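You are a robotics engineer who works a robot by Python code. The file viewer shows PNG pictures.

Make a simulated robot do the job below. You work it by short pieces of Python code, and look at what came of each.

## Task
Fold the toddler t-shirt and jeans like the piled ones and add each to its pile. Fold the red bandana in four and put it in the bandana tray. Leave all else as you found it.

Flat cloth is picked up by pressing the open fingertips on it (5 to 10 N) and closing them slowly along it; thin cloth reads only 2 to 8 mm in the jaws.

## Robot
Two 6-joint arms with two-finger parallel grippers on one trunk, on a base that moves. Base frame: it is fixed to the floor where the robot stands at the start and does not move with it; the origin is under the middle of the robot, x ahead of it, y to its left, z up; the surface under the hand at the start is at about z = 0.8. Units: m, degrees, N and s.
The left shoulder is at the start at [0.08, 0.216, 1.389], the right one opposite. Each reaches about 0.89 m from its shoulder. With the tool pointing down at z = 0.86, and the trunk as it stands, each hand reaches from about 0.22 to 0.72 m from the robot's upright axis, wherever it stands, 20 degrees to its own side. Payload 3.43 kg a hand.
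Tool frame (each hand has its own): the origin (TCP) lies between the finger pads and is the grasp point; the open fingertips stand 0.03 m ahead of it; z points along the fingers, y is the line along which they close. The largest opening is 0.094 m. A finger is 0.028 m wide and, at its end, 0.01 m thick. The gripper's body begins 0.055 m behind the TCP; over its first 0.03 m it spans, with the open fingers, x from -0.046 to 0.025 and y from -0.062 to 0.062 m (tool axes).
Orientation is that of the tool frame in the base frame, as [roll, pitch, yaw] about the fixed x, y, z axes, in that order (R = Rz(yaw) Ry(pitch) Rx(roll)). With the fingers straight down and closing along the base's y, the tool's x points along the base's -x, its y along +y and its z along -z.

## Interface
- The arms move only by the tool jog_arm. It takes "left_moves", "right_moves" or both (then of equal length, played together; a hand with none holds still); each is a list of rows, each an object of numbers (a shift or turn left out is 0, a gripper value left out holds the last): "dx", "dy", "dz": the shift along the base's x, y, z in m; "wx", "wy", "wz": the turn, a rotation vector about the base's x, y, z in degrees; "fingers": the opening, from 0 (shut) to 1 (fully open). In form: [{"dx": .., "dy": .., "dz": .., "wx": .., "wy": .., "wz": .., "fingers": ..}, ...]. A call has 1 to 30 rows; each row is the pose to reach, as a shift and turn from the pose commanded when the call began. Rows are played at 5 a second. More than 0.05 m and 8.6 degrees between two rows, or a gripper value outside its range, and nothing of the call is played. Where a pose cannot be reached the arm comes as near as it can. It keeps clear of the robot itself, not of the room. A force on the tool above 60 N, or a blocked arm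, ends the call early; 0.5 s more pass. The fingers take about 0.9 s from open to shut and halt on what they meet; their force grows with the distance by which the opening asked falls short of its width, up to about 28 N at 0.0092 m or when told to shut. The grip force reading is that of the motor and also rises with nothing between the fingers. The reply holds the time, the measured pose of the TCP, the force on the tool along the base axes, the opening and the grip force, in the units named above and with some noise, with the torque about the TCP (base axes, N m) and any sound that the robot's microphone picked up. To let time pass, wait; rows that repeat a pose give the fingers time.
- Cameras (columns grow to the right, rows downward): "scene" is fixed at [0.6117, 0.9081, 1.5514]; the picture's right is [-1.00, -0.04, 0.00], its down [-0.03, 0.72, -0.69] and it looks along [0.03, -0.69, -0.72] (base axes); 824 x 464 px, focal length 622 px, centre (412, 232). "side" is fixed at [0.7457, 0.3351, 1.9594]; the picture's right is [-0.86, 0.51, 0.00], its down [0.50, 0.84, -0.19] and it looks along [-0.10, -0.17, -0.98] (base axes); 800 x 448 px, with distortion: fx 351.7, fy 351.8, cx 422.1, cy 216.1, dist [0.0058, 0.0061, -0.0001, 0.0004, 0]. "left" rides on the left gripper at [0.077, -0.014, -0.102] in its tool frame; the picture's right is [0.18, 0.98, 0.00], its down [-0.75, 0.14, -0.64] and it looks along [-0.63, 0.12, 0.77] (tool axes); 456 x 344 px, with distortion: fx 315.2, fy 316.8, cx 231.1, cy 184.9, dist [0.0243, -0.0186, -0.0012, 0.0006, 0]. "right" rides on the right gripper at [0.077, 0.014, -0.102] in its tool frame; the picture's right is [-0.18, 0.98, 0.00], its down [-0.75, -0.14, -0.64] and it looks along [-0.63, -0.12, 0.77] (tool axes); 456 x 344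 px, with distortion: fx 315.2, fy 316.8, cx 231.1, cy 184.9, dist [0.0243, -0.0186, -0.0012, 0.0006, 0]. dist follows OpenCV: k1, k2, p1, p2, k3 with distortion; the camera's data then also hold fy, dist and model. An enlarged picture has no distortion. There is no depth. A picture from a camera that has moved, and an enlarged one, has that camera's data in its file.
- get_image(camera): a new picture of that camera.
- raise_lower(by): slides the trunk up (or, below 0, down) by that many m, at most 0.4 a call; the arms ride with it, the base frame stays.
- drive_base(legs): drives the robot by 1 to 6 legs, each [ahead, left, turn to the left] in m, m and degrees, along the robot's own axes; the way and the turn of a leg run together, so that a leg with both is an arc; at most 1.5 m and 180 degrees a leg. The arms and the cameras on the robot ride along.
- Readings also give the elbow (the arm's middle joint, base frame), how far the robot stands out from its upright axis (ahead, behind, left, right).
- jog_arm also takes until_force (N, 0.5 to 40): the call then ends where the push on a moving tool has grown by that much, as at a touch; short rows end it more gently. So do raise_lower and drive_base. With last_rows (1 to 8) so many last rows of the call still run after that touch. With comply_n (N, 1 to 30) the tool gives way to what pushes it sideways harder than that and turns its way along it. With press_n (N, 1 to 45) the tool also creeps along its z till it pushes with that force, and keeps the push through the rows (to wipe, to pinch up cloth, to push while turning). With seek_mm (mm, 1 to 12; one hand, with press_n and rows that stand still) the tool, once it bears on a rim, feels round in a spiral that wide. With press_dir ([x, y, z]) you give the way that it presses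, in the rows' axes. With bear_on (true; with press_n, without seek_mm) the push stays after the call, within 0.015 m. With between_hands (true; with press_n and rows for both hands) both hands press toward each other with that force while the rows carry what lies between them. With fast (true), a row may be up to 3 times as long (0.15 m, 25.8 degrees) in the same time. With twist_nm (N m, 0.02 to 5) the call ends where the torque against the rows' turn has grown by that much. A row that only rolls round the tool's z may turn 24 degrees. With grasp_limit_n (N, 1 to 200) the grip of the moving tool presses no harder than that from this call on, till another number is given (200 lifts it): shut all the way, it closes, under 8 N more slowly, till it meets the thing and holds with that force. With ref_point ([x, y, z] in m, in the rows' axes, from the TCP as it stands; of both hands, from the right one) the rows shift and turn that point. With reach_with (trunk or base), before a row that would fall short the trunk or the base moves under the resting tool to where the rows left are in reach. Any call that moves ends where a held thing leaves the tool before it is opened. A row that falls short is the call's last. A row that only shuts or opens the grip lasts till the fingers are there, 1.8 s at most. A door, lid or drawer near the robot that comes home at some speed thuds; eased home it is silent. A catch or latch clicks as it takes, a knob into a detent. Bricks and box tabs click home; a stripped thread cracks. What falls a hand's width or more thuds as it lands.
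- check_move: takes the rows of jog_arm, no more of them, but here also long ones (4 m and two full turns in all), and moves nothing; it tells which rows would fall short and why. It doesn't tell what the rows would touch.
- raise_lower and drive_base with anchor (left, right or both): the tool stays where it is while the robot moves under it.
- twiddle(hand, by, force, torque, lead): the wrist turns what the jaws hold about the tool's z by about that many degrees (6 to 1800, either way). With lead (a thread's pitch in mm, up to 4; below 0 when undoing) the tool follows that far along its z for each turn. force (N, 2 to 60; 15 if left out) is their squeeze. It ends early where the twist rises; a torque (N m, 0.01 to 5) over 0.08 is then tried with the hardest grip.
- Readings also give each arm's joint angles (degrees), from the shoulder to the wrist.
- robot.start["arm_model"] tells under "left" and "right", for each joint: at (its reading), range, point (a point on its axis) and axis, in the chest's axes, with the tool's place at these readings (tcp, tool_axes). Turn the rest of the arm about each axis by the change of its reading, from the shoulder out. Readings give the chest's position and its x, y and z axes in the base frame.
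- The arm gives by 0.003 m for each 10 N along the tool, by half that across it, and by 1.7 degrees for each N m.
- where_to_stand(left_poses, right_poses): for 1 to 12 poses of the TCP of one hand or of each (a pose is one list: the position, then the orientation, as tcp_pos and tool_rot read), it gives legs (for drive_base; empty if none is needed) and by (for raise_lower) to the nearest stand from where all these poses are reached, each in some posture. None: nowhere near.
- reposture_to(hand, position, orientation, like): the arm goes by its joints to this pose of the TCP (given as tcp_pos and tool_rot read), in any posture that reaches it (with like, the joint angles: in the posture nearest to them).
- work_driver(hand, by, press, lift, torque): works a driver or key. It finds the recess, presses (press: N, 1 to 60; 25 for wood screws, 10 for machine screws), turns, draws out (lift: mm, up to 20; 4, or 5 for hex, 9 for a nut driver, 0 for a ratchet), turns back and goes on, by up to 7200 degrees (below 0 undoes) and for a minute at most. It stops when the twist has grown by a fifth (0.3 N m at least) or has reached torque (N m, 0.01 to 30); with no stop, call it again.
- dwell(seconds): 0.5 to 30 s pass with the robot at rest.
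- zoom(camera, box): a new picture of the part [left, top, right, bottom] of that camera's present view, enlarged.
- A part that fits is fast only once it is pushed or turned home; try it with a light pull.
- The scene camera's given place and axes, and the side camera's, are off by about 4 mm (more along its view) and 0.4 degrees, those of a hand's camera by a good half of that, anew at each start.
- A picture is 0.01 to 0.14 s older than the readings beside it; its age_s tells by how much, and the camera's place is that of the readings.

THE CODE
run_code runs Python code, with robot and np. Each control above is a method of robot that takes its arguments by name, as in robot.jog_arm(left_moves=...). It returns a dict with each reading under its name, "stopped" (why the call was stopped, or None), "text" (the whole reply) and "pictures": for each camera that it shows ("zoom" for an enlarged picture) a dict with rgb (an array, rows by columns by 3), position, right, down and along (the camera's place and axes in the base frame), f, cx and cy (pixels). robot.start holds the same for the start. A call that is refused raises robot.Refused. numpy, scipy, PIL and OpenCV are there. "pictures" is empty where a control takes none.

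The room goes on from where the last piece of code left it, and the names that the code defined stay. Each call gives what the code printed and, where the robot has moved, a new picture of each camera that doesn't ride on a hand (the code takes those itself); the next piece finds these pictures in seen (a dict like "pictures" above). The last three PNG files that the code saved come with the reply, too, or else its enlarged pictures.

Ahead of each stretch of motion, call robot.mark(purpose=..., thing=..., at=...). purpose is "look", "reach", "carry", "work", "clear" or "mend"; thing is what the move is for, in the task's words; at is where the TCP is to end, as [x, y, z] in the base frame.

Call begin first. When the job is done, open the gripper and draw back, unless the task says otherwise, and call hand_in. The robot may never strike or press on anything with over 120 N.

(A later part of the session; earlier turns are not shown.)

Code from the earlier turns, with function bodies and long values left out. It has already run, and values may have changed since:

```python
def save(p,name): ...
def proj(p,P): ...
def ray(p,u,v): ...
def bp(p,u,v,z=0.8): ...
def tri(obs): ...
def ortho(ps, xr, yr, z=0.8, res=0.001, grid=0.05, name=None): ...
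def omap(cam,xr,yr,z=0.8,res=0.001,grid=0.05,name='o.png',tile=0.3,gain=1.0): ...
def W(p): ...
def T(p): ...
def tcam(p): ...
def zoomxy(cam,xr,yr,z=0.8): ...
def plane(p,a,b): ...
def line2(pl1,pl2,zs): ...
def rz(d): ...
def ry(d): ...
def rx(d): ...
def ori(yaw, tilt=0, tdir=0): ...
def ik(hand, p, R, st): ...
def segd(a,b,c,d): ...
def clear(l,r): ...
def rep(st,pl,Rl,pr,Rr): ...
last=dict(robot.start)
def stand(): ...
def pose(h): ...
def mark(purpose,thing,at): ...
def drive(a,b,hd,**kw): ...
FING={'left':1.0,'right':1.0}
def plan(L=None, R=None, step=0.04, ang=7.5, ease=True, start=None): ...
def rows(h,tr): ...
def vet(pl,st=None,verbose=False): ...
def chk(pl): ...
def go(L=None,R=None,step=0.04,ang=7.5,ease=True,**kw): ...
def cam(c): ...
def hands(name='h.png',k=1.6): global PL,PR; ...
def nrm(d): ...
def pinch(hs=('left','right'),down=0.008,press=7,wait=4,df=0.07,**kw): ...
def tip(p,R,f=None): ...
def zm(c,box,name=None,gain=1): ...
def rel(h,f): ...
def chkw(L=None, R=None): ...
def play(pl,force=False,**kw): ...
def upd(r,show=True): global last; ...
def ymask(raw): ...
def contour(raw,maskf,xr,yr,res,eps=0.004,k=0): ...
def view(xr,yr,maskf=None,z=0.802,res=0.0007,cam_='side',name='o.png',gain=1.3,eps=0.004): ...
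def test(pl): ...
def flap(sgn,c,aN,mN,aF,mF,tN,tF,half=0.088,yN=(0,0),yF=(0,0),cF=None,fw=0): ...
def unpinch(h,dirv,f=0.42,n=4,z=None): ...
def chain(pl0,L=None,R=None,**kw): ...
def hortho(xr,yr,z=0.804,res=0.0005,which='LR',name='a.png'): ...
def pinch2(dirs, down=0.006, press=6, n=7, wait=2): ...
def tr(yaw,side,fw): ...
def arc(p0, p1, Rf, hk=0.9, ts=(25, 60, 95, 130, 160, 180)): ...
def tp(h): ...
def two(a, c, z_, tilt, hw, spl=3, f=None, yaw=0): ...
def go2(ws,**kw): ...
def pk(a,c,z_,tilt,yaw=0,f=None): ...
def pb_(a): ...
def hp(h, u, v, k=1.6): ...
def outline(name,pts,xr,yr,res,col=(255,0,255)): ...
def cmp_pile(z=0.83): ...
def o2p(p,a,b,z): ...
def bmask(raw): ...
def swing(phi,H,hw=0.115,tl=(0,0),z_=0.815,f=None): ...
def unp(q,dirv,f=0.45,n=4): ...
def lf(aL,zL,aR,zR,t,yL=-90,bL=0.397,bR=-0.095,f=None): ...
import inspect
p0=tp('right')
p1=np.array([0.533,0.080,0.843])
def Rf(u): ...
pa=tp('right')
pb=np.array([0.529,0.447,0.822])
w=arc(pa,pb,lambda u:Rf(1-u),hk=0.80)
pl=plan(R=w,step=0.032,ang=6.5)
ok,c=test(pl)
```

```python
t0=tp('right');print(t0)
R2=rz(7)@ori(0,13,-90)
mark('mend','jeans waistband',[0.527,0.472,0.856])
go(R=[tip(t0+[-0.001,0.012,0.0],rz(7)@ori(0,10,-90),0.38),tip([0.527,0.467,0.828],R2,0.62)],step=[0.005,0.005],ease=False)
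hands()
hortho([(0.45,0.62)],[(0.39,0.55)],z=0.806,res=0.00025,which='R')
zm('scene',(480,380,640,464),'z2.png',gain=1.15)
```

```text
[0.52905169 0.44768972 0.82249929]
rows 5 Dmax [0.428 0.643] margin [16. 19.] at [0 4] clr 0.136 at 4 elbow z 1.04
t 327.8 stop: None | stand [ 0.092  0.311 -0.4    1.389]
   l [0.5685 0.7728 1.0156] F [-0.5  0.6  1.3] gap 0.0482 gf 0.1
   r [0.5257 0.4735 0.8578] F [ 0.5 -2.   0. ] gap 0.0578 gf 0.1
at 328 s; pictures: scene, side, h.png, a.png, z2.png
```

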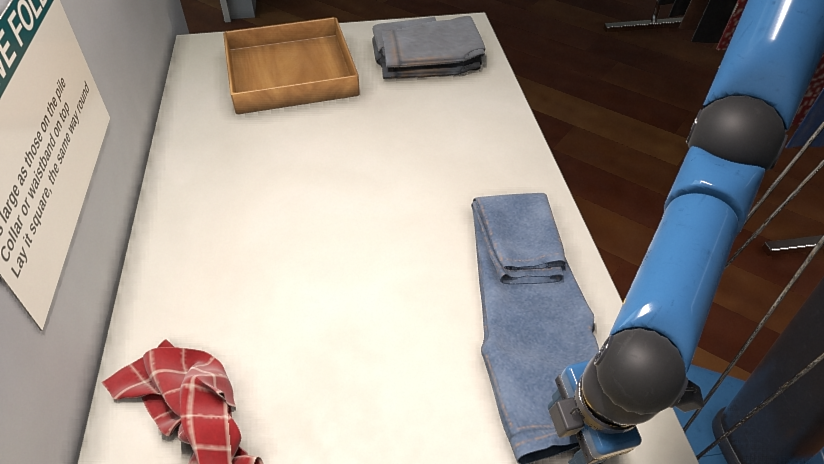

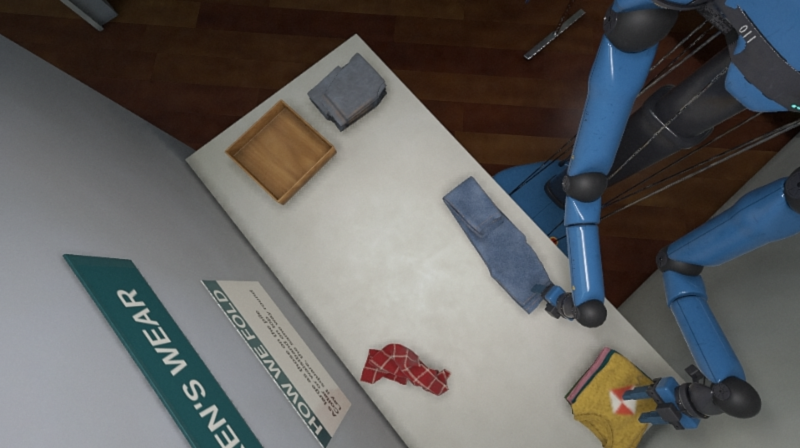

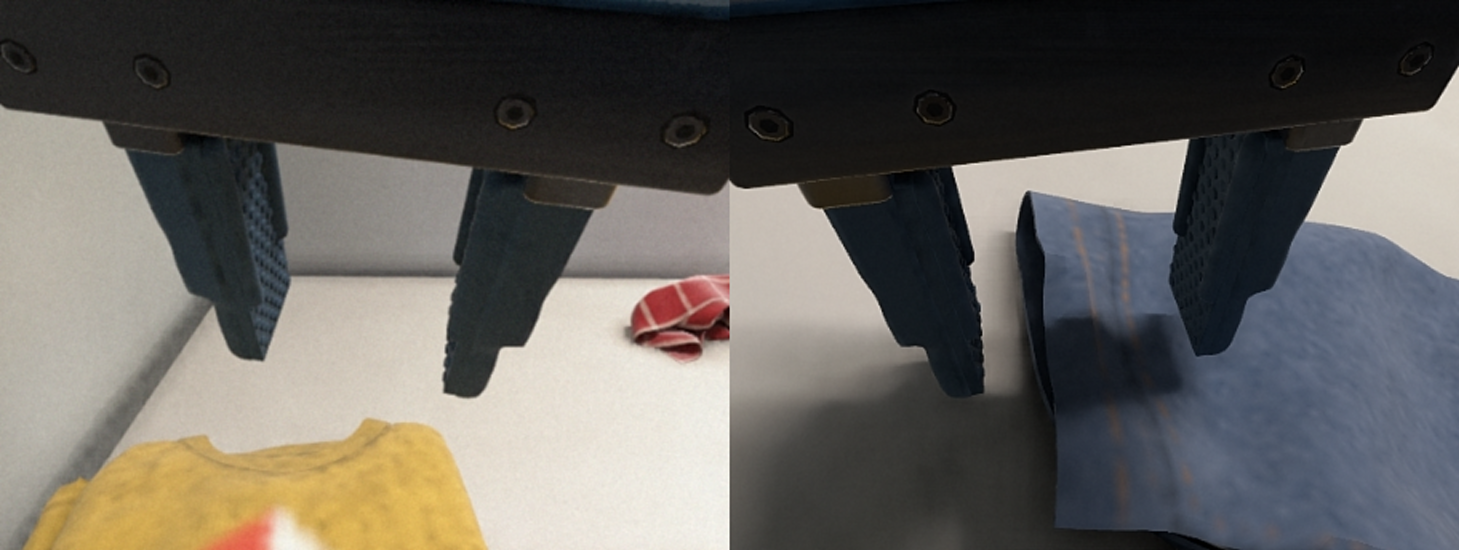

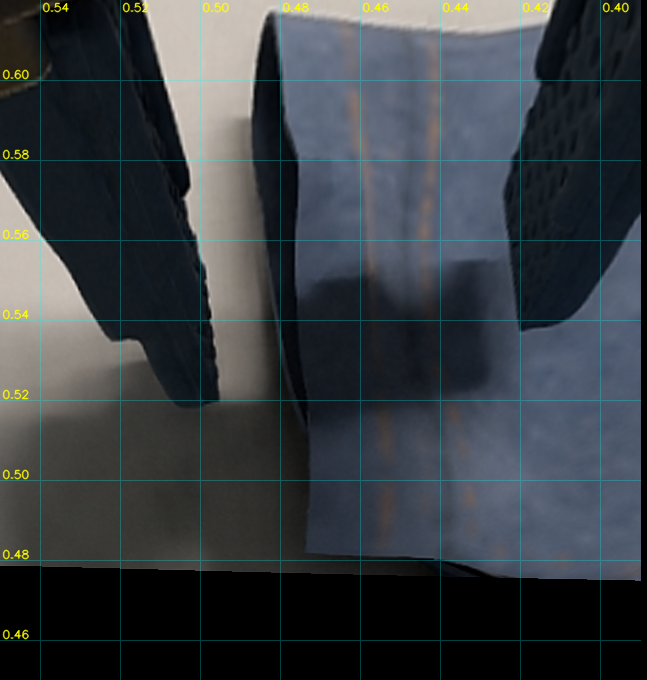

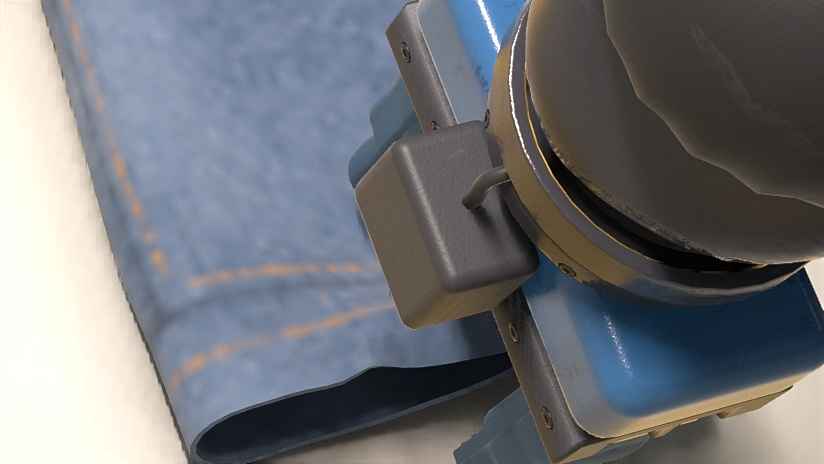

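```python
R3=rz(6)@ori(0,0,-90)
mark('mend','jeans waistband (grip all layers)',[0.541,0.418,0.838])
go(R=[tip([0.536,0.447,0.832],rz(6)@ori(0,4,-90),0.62),tip([0.538,0.440,0.815],R3,0.62)],step=0.02)
r=pinch2({'right':rz(6)@np.array([0,-1,0])},down=0.005,press=9,n=10)
hands()
print(tp('right'))
zm('scene',(470,360,650,464),'z2.png',gain=1.15)
```

```text
rows 4 Dmax [0.428 0.631] margin [16. 18.] at [0 0] clr 0.154 at 0 elbow z 1.04
t 329.2 stop: None | stand [ 0.092  0.31  -0.3    1.389]
   l [0.5685 0.7726 1.0157] F [-0.4  0.5  1.2] gap 0.0482 gf 0.0
   r [0.5388 0.4392 0.8447] F [0.5 0.4 2. ] gap 0.0578 gf 0.1
t 332.3 stop: None | stand [ 0.091  0.31  -0.3    1.389]
   l [0.5678 0.7727 1.0159] F [-0.3  0.3  1.3] gap 0.0482 gf 0.1
   r [0.5415 0.4145 0.8366] F [ 0.8  3.9 10.1] gap 0.0076 gf 26.4
[0.54137548 0.41443512 0.80660041]
at 332 s; pictures: scene, side, h.png, z2.png
```

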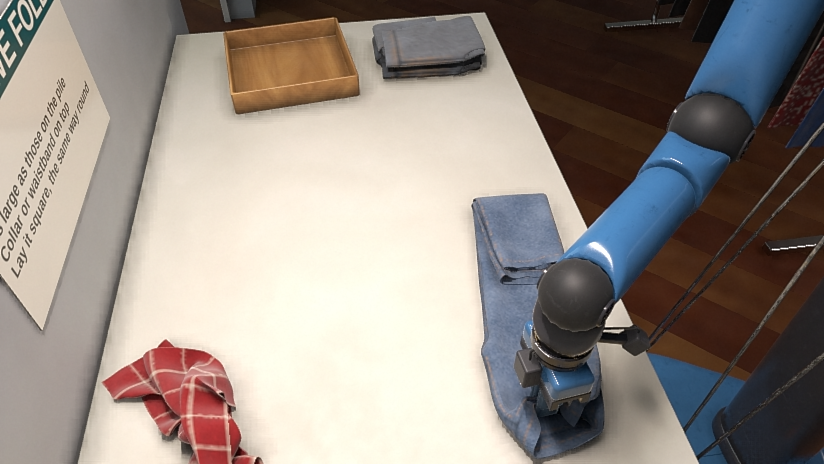

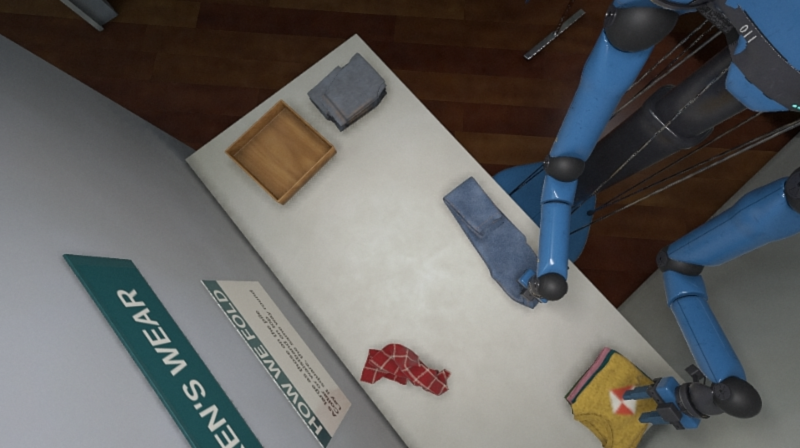

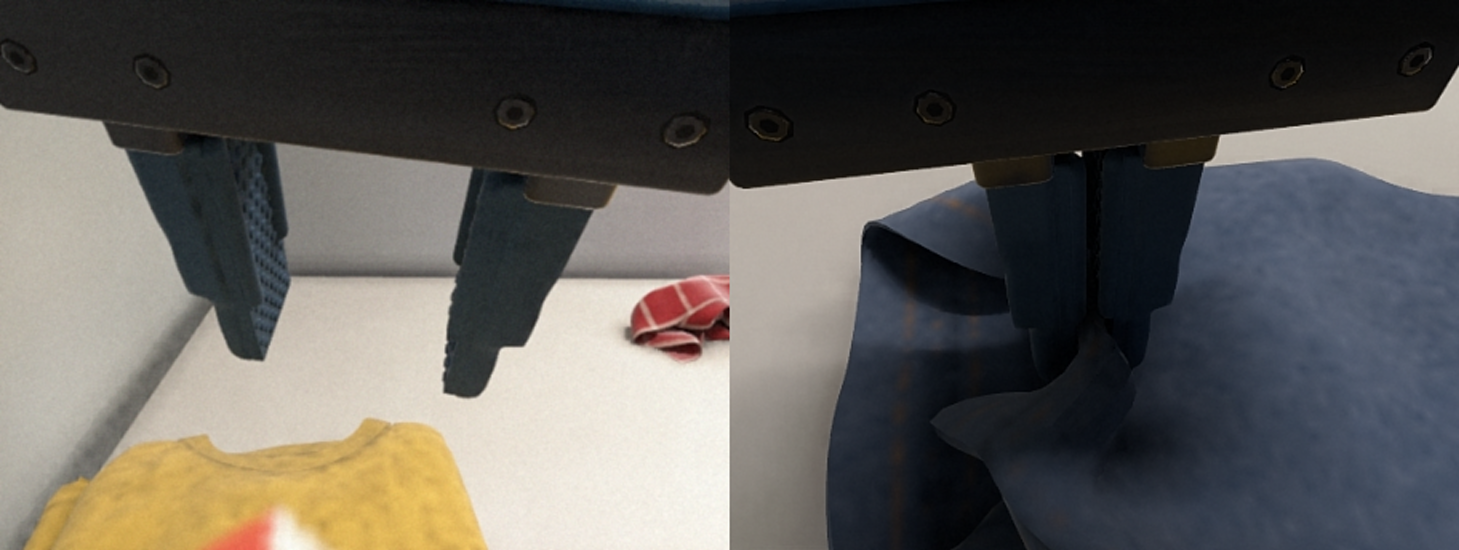

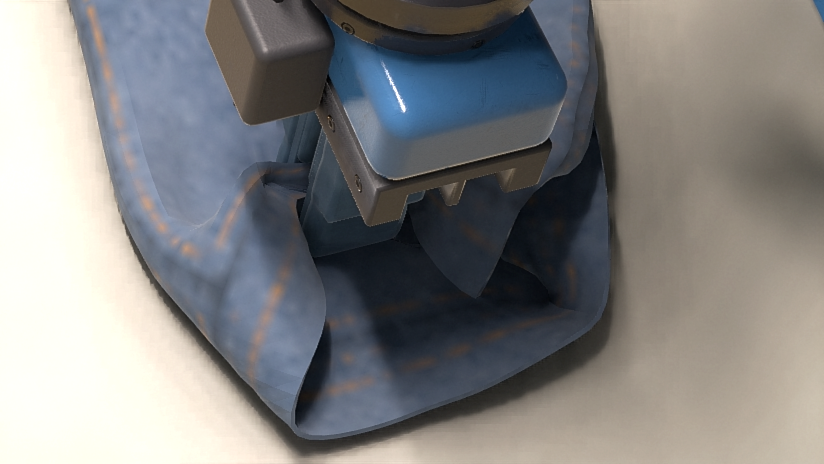

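```python
def Rf(u):
    t=np.interp(u,[0,0.14,0.33,0.53,0.72,0.89,1],[0,4,-4,-20,-42,-55,-58])
    fw=np.interp(u,[0,0.14,0.33,0.53,0.72,0.89,1],[0,1,7,10,8,2,0])
    return ry(-fw)@rz(6-11*u)@ori(0,t,-90)
p0=tp('right');p1=np.array([0.546,0.108,0.843])
wf=arc(p0,p1,Rf,hk=0.78,ts=(15,35,60,95,130,160,180))
mark('work','jeans (fold the waist third)',wf[-1][0])
go(R=wf[:2],step=0.03,ang=6.5)
hands()
zm('scene',(440,310,680,464),'z2.png',gain=1.15)
```

```text
rows 4 Dmax [0.428 0.594] margin [16.  9.] at [0 3] clr 0.199 at 1 elbow z 1.04
t 334.2 stop: None | stand [ 0.092  0.31  -0.4    1.389]
   l [0.5687 0.7726 1.0156] F [-0.3  0.3  1. ] gap 0.0482 gf 0.1
   r [0.5396 0.3867 0.9079] F [ 1.8  0.7 -0.3] gap 0.0073 gf 26.3
at 334 s; pictures: scene, side, h.png, z2.png
```

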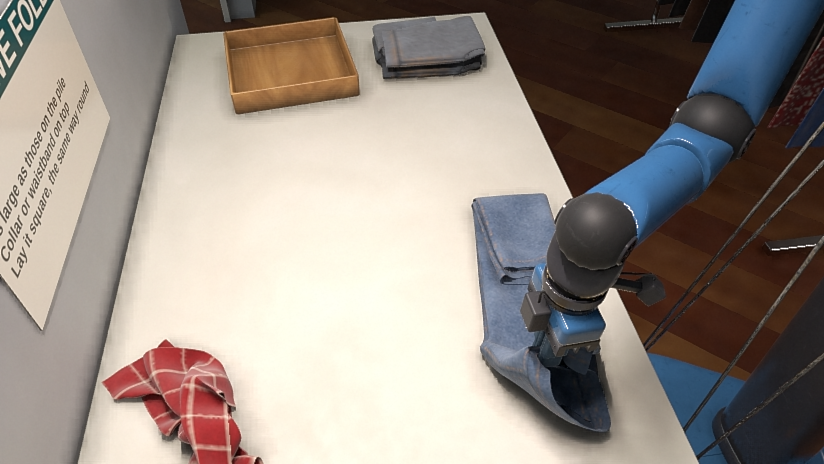

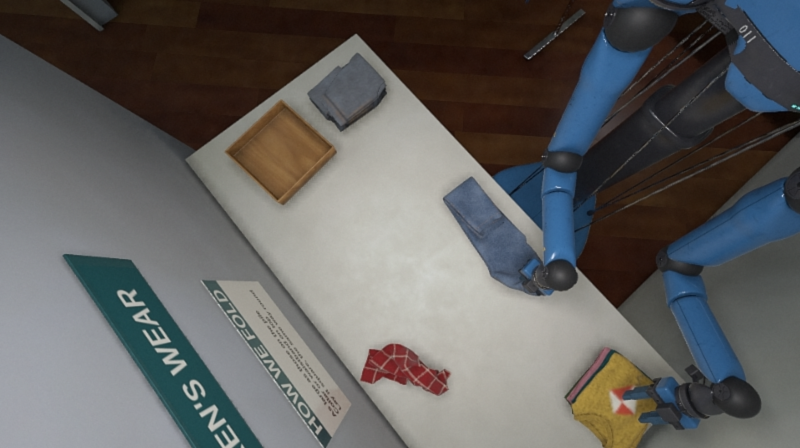

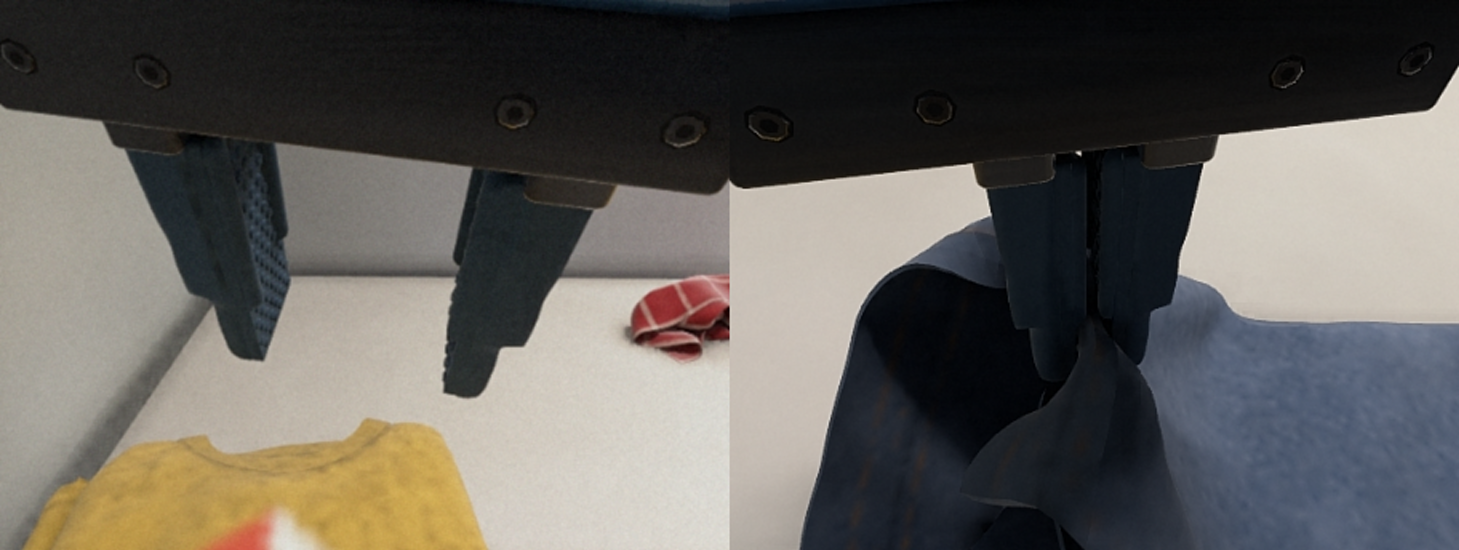

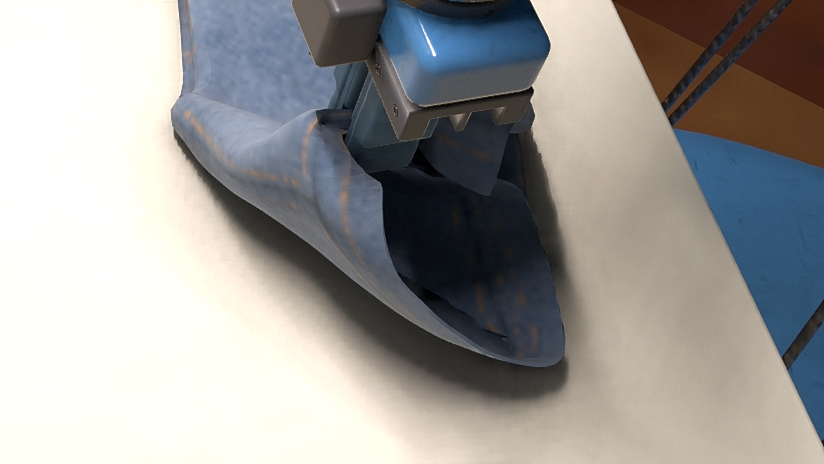

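```python
mark('mend','jeans waistband (lay it back flat)',[0.537,0.445,0.858])
go(R=[wf[0],tip([0.541,0.420,0.814],R3,0.0),tip([0.540,0.423,0.814],R3,0.1),tip([0.538,0.445,0.822],rz(6)@ori(0,4,-90),0.62),tip([0.537,0.45,0.835],rz(6)@ori(0,5,-90),0.7)],step=[0.03,0.02,0.004,0.005,0.012],ang=6.5)
hands()
zm('scene',(440,310,680,464),'z2.png',gain=1.15)
raw=view((0.36,0.68),(-0.02,0.58),None,z=0.81,res=0.0006,cam_='side')
```

```text
rows 11 Dmax [0.428 0.615] margin [16. 12.] at [0 0] clr 0.170 at 10 elbow z 1.04
t 337.0 stop: None | stand [ 0.092  0.311 -0.4    1.389]
   l [0.5686 0.7726 1.0156] F [-0.   0.4  1.1] gap 0.0482 gf 0.0
   r [0.5373 0.4528 0.8646] F [ 0.9 -0.7 -1.3] gap 0.0658 gf 0.1
at 337 s; pictures: scene, side, h.png, z2.png, o.png
```

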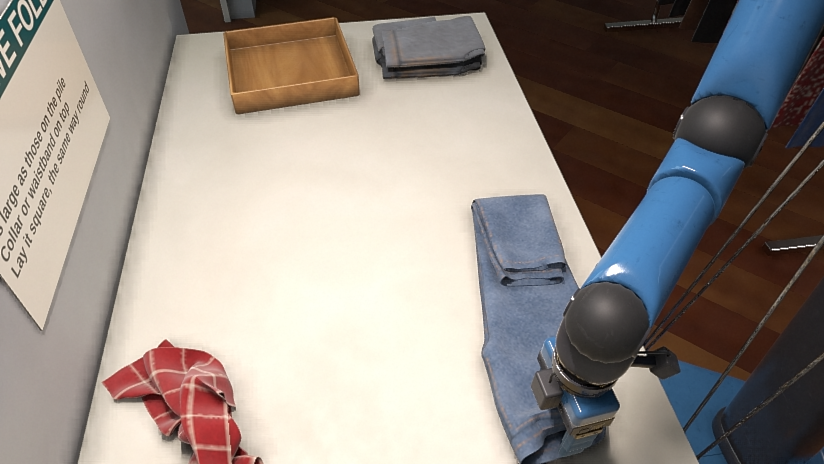

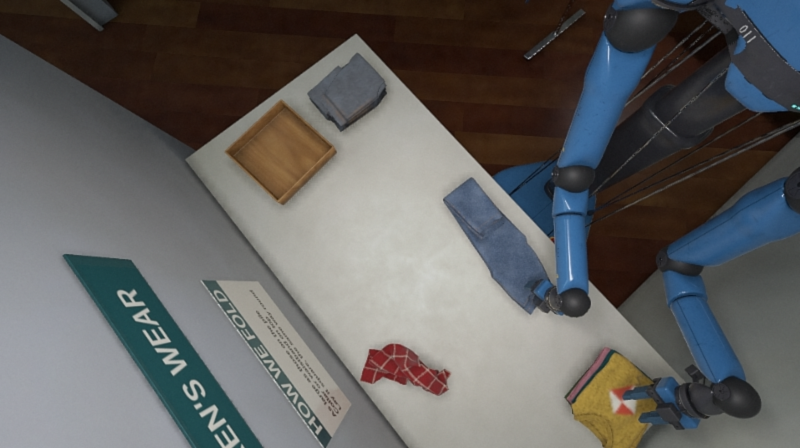

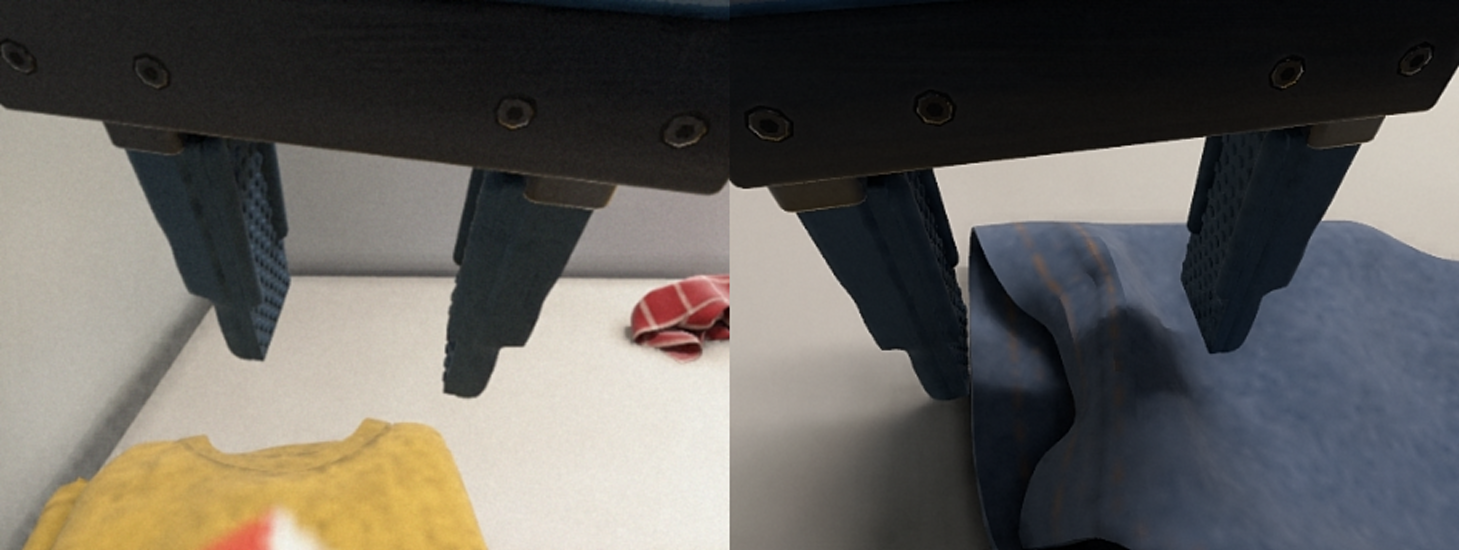

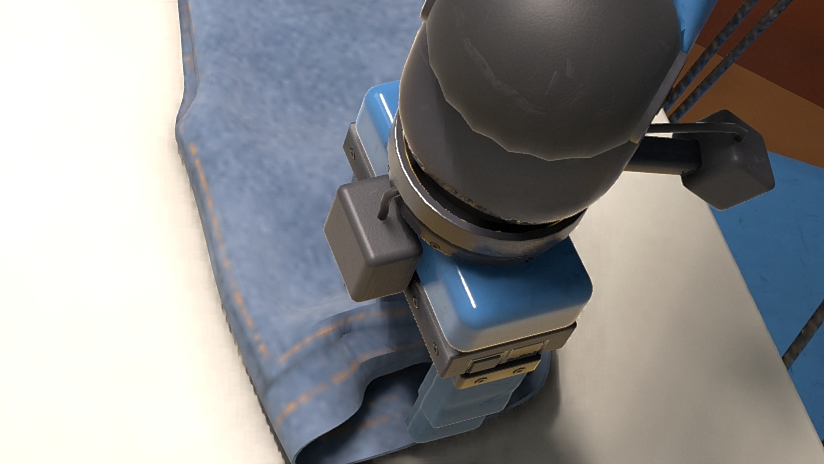

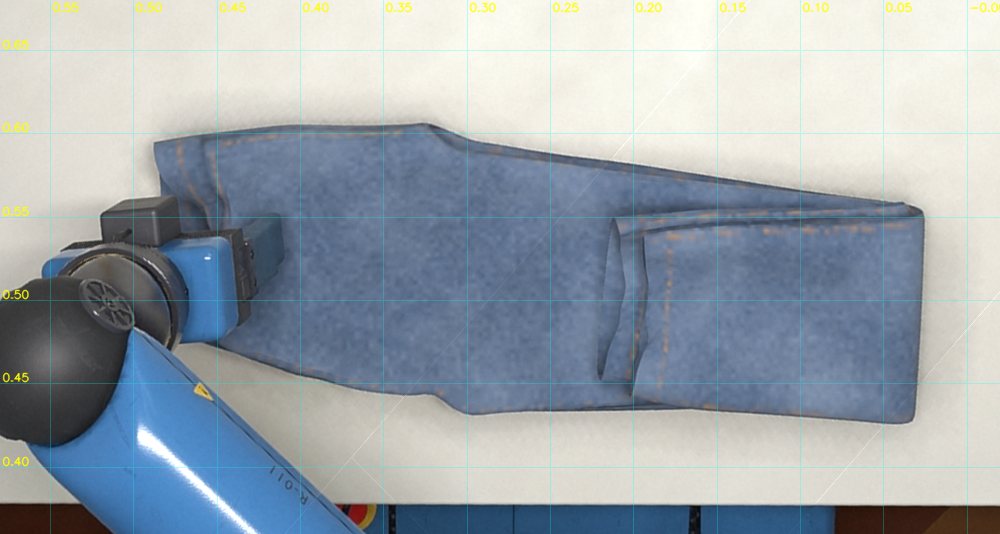

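```python
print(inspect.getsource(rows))
hortho([(0.46,0.62)],[(0.39,0.53)],z=0.803,res=0.00025,which='R')
def scoop_rows(h,Pin,Rf_,g0,dh,gend,n=10,lag=1,wait=2,thmax=26,sgn=1):
    # Rf_(theta) gives the tool's turn; the outer finger lies toward sgn*tool y; the inner pad edge stays at Pin
    gs=list(np.linspace(g0,0,n+1)[1:]);out=[]
    def ps(g):
        g=max(g,gend);th=min(np.degrees(np.arcsin(min(dh/(g+0.006),1))),thmax);R=Rf_(th)
        y=R[:,1]*sgn;c=np.asarray(Pin,float)+y*g/2
        c[2]-=max(0,dh-(g+0.006)*np.sin(np.radians(th)))*0.5
        return c-0.03*R[:,2],R
    seq=[g0]*(wait+1)+gs+[0.0]*lag
    for i,g in enumerate(seq):
        p,R=ps(seq[max(i-lag,0)]);out.append((p,R,g/0.094))
    return out
Rs=lambda th: rz(6)@ori(0,th,-90)
print(Rs(10)[:,1])
sr=scoop_rows('right',[0.531,0.429,0.8085],Rs,0.059,0.0092,0.018)
for p,R,f in sr: print((p+0.03*R[:,2]).round(4),round(np.degrees(np.arccos(-R[2,2])),1),round(f,2))
vet({'right':sr})
```

```text
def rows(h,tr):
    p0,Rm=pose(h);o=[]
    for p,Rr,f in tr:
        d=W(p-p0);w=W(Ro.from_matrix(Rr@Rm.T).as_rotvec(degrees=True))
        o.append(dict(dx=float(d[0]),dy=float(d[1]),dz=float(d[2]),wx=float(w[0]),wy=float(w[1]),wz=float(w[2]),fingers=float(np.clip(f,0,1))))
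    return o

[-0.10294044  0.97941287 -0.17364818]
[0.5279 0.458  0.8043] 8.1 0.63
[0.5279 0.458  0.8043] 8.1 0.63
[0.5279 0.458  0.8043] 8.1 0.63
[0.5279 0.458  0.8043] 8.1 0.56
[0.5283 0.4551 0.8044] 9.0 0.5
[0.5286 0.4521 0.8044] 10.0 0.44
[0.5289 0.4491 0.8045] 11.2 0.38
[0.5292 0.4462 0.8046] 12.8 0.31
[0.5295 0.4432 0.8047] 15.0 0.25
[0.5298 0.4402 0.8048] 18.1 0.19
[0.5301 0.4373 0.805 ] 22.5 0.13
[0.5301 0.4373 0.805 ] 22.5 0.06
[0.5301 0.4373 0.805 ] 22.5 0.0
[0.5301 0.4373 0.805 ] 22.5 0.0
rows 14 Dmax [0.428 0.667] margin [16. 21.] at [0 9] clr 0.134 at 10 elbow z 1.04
at 337 s; pictures: a.png
```

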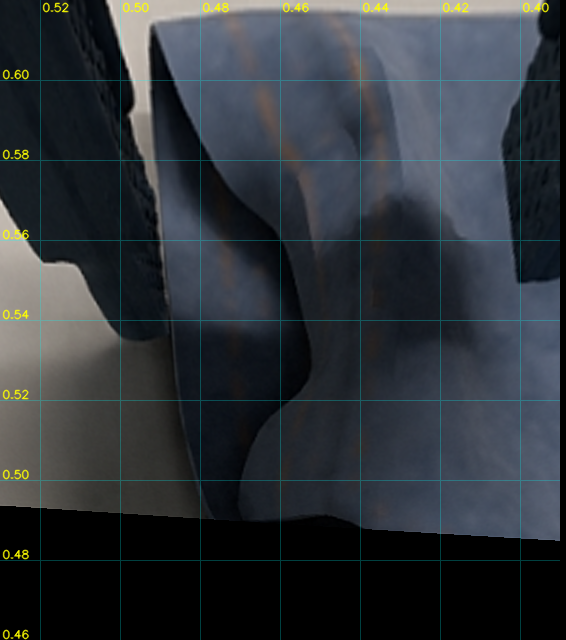

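```python
mark('mend','jeans waistband (smooth the pucker)',[0.536,0.441,0.84])
go(R=[tip([0.538,0.428,0.836],R3,0.46),tip([0.538,0.425,0.813],R3,0.43)],step=0.015)
u=rz(6)@np.array([0,1,0.]);p,R=pose('right');o=[(p+[0,0,-0.003],R,0.43)]*2
for i in range(1,7): o.append((p+[0,0,-0.003]+u*0.016*i/6,R,0.43+0.34*i/6))
o.append(o[-1])
r=upd(robot.jog_arm(right_moves=rows('right',o),press_n=4));FING['right']=0.77
hands()
zm('scene',(440,310,680,464),'z2.png',gain=1.15)
```

```text
rows 5 Dmax [0.428 0.607] margin [16. 18.] at [0 1] clr 0.177 at 0 elbow z 1.04
t 339.1 stop: None | stand [ 0.091  0.31  -0.4    1.389]
   l [0.5684 0.7724 1.0158] F [0.2 0.5 1.1] gap 0.0482 gf 0.0
   r [0.5372 0.4248 0.844 ] F [1. 0. 3.] gap 0.04 gf 0.0
t 341.3 stop: None | stand [ 0.092  0.31  -0.4    1.389]
   l [0.5686 0.7724 1.0157] F [0.3 0.4 1. ] gap 0.0482 gf 0.1
   r [0.5356 0.4407 0.8381] F [ 2.  -0.3  2.6] gap 0.0721 gf 0.2
at 341 s; pictures: scene, side, h.png, z2.png
```

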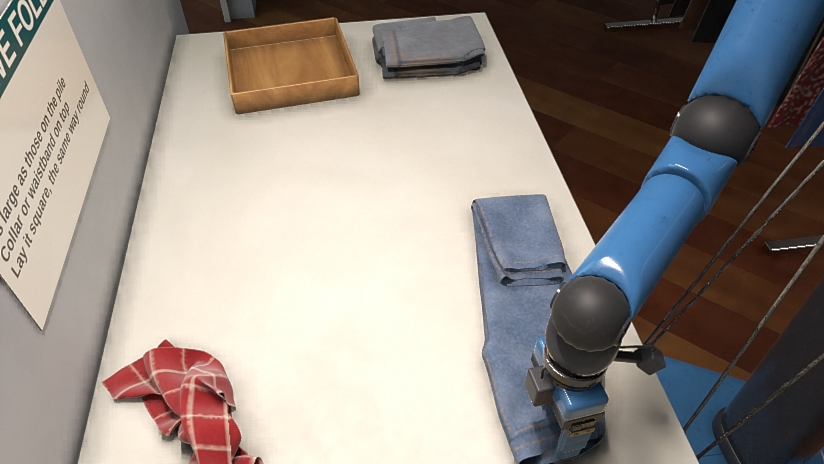

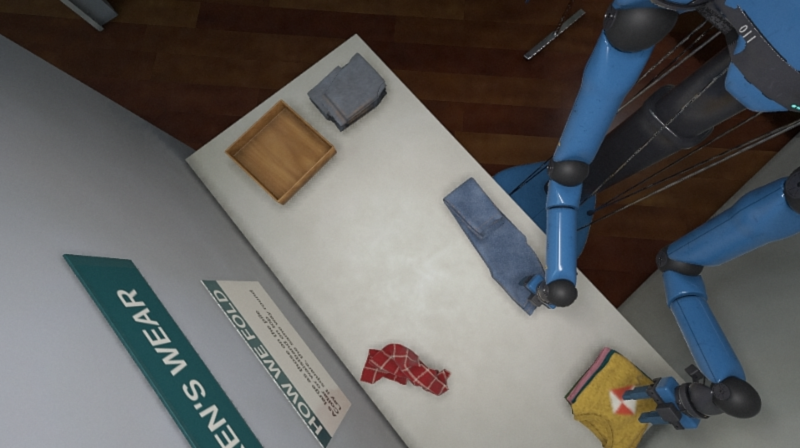

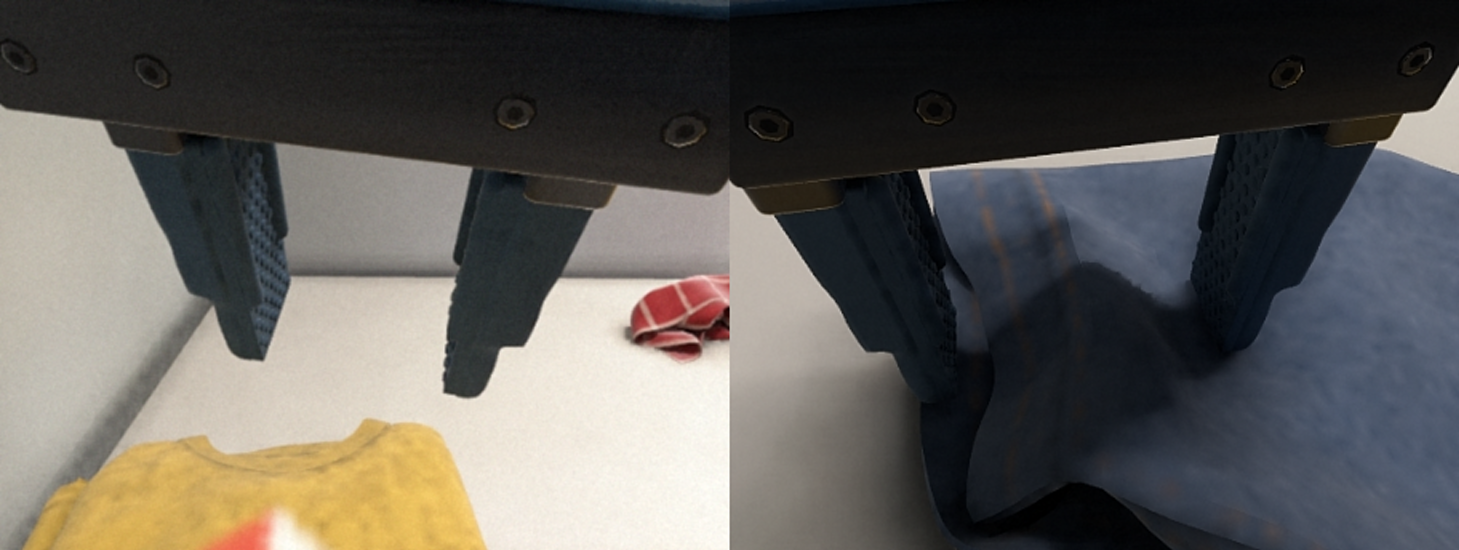

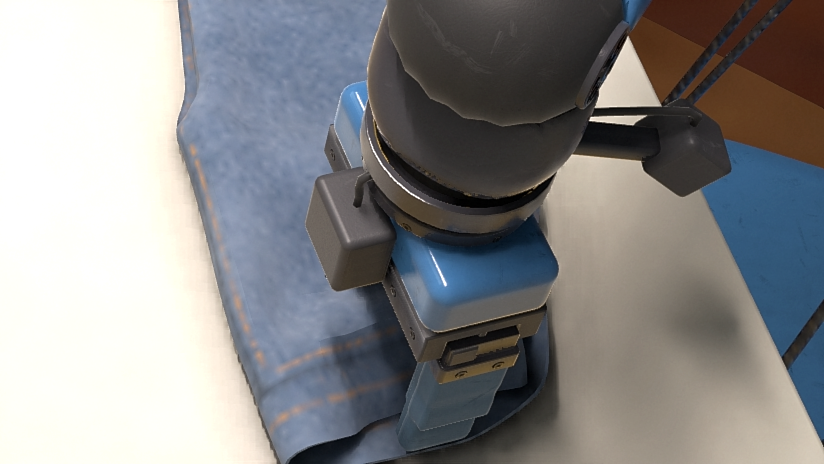

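```python
mark('look','jeans waistband',[0.50,0.385,0.93])
go(R=[tip([0.534,0.438,0.85],R3,0.72),tip([0.505,0.385,0.90],ry(-6)@rz(6)@ori(0,8,90),0.62)],step=0.035)
hands()
zm('scene',(490,385,630,464),'z2.png',gain=1.25)
zm('side',(500,255,590,325),'z3.png',gain=1.5)
```

```text
rows 5 Dmax [0.428 0.601] margin [16. 11.] at [0 4] clr 0.179 at 1 elbow z 1.04
t 343.3 stop: None | stand [ 0.091  0.31  -0.4    1.389]
   l [0.5684 0.7722 1.0159] F [-1.   0.1  0.5] gap 0.0482 gf 0.0
   r [0.5019 0.3801 0.9292] F [0.8 1.3 0.6] gap 0.0574 gf 0.0
at 343 s; pictures: scene, side, h.png, z2.png, z3.png
```

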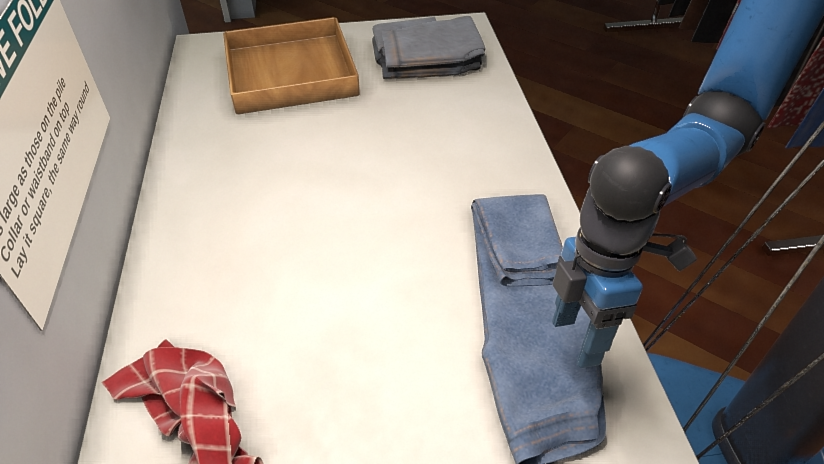

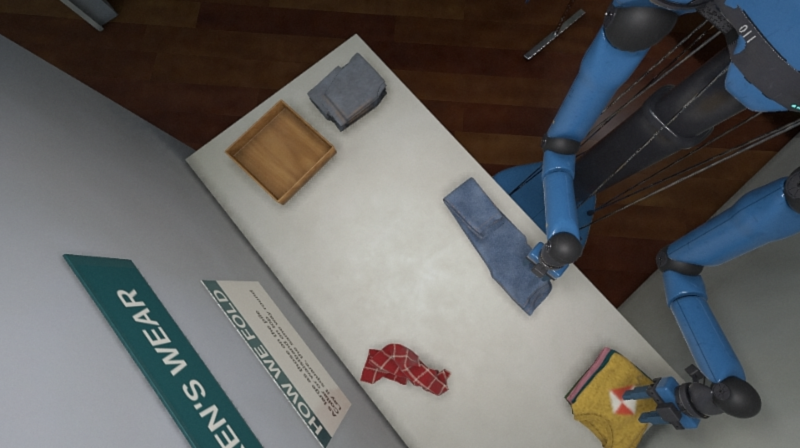

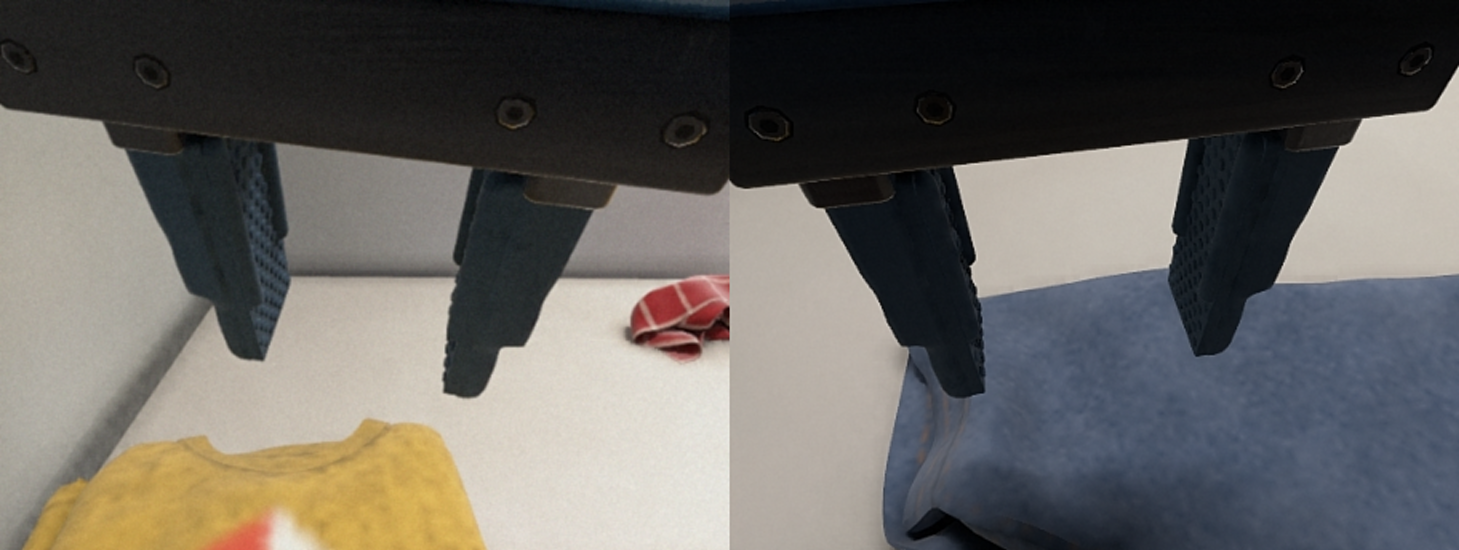

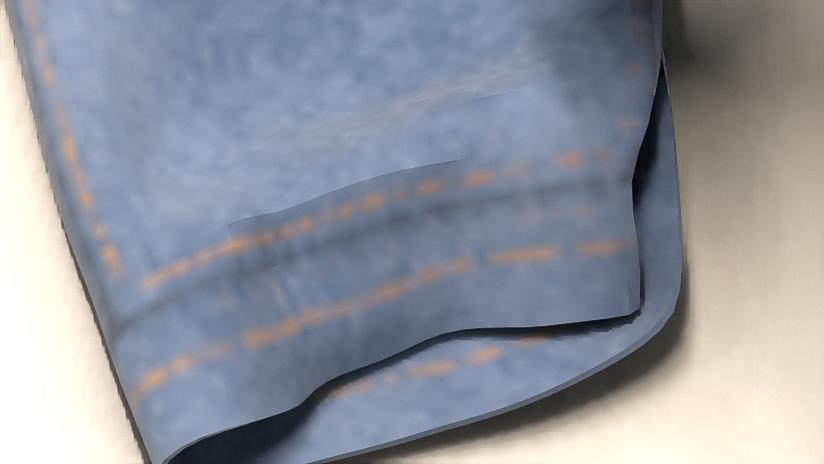

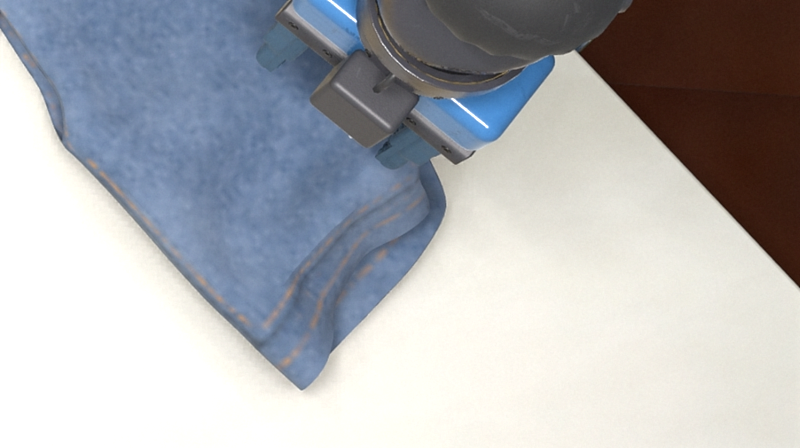

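```python
print([l for l in last['text'].split('\n') if l.startswith(('trunk travel','stands out'))])
def side(phi,dn=0,yaw=0):
    # left tool pointing right (-b); phi: where the camera points: 0 toward the robot, 90 up, 180 away, -90 down; dn: dip of the fingers
    z=np.array([0,-1.,0]);x=np.array([-np.cos(np.radians(phi)),0,np.sin(np.radians(phi))]);R=np.c_[x,np.cross(z,x),z]
    return rz(yaw)@rx(dn)@R
print(side(0,30).round(2),ori(0,60,-90).round(2))
st=stand()
def rp(st,l,r): rep(st,l[0],l[1],r[0],r[1])
print('scoop');rp(st,pose('left'),tip([0.49,0.05,0.806],ori(0,12,90)));rp(st,pose('left'),tip([0.49,0.065,0.806],ori(0,26,90)))
print('hang')
for a in (0.52,0.58):
  for t in (50,70):
    for ph in (-90,-60):
        rp(st,tip([a,0.12,0.95],side(ph)),tip([a,0.12,1.35],ry(-t)@ori(90)))
print('pile')
for s2 in [(0.10,-0.55,0,1.389),(0.12,-0.50,0,1.389),(0.10,-0.62,10,1.389)]:
    print(s2)
    rp(s2,tip([0.36,-0.455,1.0],side(50,10)),tip([0.63,-0.5,0.87],ry(10)@ori(90)))
    rp(s2,tip([0.48,-0.455,1.03],side(100,10)),tip([0.55,-0.85,0.95],ry(-10)@ori(60)))
    rp(s2,tip([0.63,-0.455,0.885],side(160,14)),tip([0.55,-0.85,0.95],ry(-10)@ori(60)))
```

```text
['trunk travel left (down, up): [-0.72, 0.12]', 'stands out: [0.51, 0.39, 0.52, 0.35]']
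[[-1.    0.    0.  ]
 [ 0.    0.5  -0.87]
 [ 0.   -0.87 -0.5 ]] [[-1.    0.    0.  ]
 [-0.    0.5  -0.87]
 [-0.   -0.87 -0.5 ]]
scoop
L [ 41.  10. 115.  20. -99. -43.] D0.428 R [  16.   -4.  102.   12. -102.  -14.] D0.486 clr 0.315 
L [ 41.  10. 115.  20. -99. -43.] D0.428 R [  22.   -2.   97.   25. -104.  -18.] D0.508 clr 0.315 
hang
L [-26.   7.  75.  94. -64. -99.] D0.585 R [  -9.   56.  158.  -24. -164. -108.] D0.206 clr 0.186 BAD
L [-26.   7.  75.  94. -64. -69.] D0.585 R [  -9.   56.  158.  -24. -164. -108.] D0.206 clr 0.172 BAD
L [-26.   7.  75.  94. -64. -99.] D0.585 R [ -12.   41.  170.  -17. -141.  -99.] D0.138 clr 0.122 BAD
L [-26.   7.  75.  94. -64. -69.] D0.585 R [ -12.   41.  170.  -17. -141.  -99.] D0.138 clr 0.105 BAD
L [ -22.   16.   62.   95.  -68. -103.] D0.622 R [  -7.   51.  149.  -10. -150.  -94.] D0.257 clr 0.177 BAD
L [-22.  16.  62.  95. -68. -73.] D0.622 R [  -7.   51.  149.  -10. -150.  -94.] D0.257 clr 0.161 BAD
L [ -22.   16.   62.   95.  -68. -103.] D0.622 R [  -8.   35.  160.   -9. -125.  -93.] D0.196 clr 0.143 BAD
L [-22.  16.  62.  95. -68. -73.] D0.622 R [  -8.   35.  160.   -9. -125.  -93.] D0.196 clr 0.133 BAD
pile
(0.1, -0.55, 0, 1.389)
L [  32.  -23.  120.   82. -122.   52.] D0.407 R [ -28.   35.   59.    5. -103.  -61.] D0.628 clr 0.156 BAD
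L [  20.   -5.  110.   85. -112.  112.] D0.451 R [  14.    3.  122.    3. -115.  -73.] D0.398 clr 0.315 BAD
L [ 13.  22.  52.  73. -99. 141.] D0.644 R [  14.    3.  122.    3. -115.  -73.] D0.398 clr 0.315 BAD
(0.12, -0.5, 0, 1.389)
L [  21.  -30.  124.   81. -111.   50.] D0.388 R [ -25.   27.   73.    4. -109.  -64.] D0.592 clr 0.128 
L [  12.  -11.  115.   83. -104.  113.] D0.428 R [  23.    3.  122.    4. -116.  -81.] D0.396 clr 0.294 BAD
L [  8.  16.  61.  75. -94. 145.] D0.623 R [  23.    3.  122.    4. -116.  -81.] D0.396 clr 0.315 BAD
(0.1, -0.62, 10, 1.389)
L [  28.  -12.  112.   84. -129.   54.] D0.445 R [ -25.   34.   60.    6. -103.  -54.] D0.625 clr 0.179 BAD
L [  17.    4.  100.   86. -118.  111.] D0.495 R [  16.   -3.  129.    1. -116.  -66.] D0.361 clr 0.315 BAD
L [  9.  41.  18.  68. -98. 125.] D0.683 R [  16.   -3.  129.    1. -116.  -66.] D0.361 clr 0.315 BAD
at 343 s; pictures: none, as the robot has not moved
```

```python
res=[]
for cz in (1.389,1.44,1.49):
  for a in (0.5,0.54,0.58,0.62,0.66):
    for b in (0.28,0.33,0.38,0.43):
      for t in (50,65,80):
        for zt in (1.33,):
          s2=(st[0],st[1],0,cz)
          l=tip([a,b,zt-0.40],side(-70));r=tip([a,b,zt],ry(-t)@ori(90))
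          L=ik('left',l[0],l[1],s2);Rr=ik('right',r[0],r[1],s2)
          if L['D']<0.67: res.append((min(L['mg'],Rr['mg']),cz,a,b,t,L['mg'],Rr['mg'],L['D'],Rr['D'],clear(L,Rr),*Rr['q']))
res.sort(reverse=True)
np.set_printoptions(linewidth=200,suppress=True)
print(np.array(res[:14]).round(2));print(np.array([r for r in res if r[1]==1.389][:8]).round(2))
```

```text
[[  14.32    1.39    0.62    0.38   80.     14.32   17.52    0.65    0.36    0.13  -52.73   28.83  129.48  -51.73  -86.61  -72.86]
 [  14.08    1.44    0.58    0.38   80.     14.08   14.35    0.66    0.34    0.1   -58.16   18.91  132.65  -57.18  -84.57  -66.02]
 [  13.05    1.39    0.58    0.38   80.     13.05   13.07    0.62    0.34    0.11  -58.16   26.97  133.93  -56.79  -89.66  -73.86]
 [  11.52    1.44    0.58    0.38   65.     14.08   11.52    0.66    0.35    0.12  -55.57   29.01  132.02  -50.24 -103.48  -73.99]
 [  10.71    1.49    0.5     0.38   80.     12.47   10.71    0.66    0.32    0.06  -71.18    7.66  136.29  -68.93  -87.33  -56.12]
 [  10.7     1.44    0.54    0.38   80.     12.52   10.7     0.64    0.32    0.08  -64.32   16.9   136.3   -62.64  -87.85  -66.01]
 [  10.06    1.39    0.62    0.33   80.     20.21   10.06    0.64    0.32    0.16  -47.31   25.74  136.94  -46.41  -88.11  -77.35]
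 [   9.44    1.39    0.62    0.38   65.     14.32    9.44    0.65    0.37    0.14  -50.46   38.96  126.84  -46.51 -105.56  -78.68]
 [   9.37    1.39    0.54    0.38   80.     11.68    9.37    0.6     0.32    0.09  -64.32   25.46  137.63  -62.66  -92.41  -74.79]
 [   8.85    1.39    0.62    0.43   80.      8.85   25.82    0.66    0.4     0.1   -57.07   32.4   121.18  -56.04  -85.26  -67.99]
 [   8.85    1.39    0.62    0.43   65.      8.85   12.14    0.66    0.41    0.11  -54.91   41.63  118.69  -49.52 -102.86  -73.58]
 [   8.76    1.44    0.58    0.43   80.      8.76   22.85    0.67    0.39    0.07  -62.15   23.48  124.15  -61.05  -84.28  -61.6 ]
 [   8.76    1.44    0.58    0.43   65.      8.76   13.42    0.67    0.39    0.09  -59.74   32.47  123.56  -53.04 -101.58  -69.02]
 [   8.73    1.49    0.5     0.38   65.     12.47    8.73    0.66    0.31    0.07  -67.93   17.39  138.27  -60.02 -104.16  -66.8 ]]
[[  14.32    1.39    0.62    0.38   80.     14.32   17.52    0.65    0.36    0.13  -52.73   28.83  129.48  -51.73  -86.61  -72.86]
 [  13.05    1.39    0.58    0.38   80.     13.05   13.07    0.62    0.34    0.11  -58.16   26.97  133.93  -56.79  -89.66  -73.86]
 [  10.06    1.39    0.62    0.33   80.     20.21   10.06    0.64    0.32    0.16  -47.31   25.74  136.94  -46.41  -88.11  -77.35]
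 [   9.44    1.39    0.62    0.38   65.     14.32    9.44    0.65    0.37    0.14  -50.46   38.96  126.84  -46.51 -105.56  -78.68]
 [   9.37    1.39    0.54    0.38   80.     11.68    9.37    0.6     0.32    0.09  -64.32   25.46  137.63  -62.66  -92.41  -74.79]
 [   8.85    1.39    0.62    0.43   80.      8.85   25.82    0.66    0.4     0.1   -57.07   32.4   121.18  -56.04  -85.26  -67.99]
 [   8.85    1.39    0.62    0.43   65.      8.85   12.14    0.66    0.41    0.11  -54.91   41.63  118.69  -49.52 -102.86  -73.58]
 [   6.88    1.39    0.58    0.43   80.      6.88   21.67    0.63    0.38    0.08  -62.15   30.6   125.33  -60.58  -88.33  -68.86]]
at 343 s; pictures: none, as the robot has not moved
```

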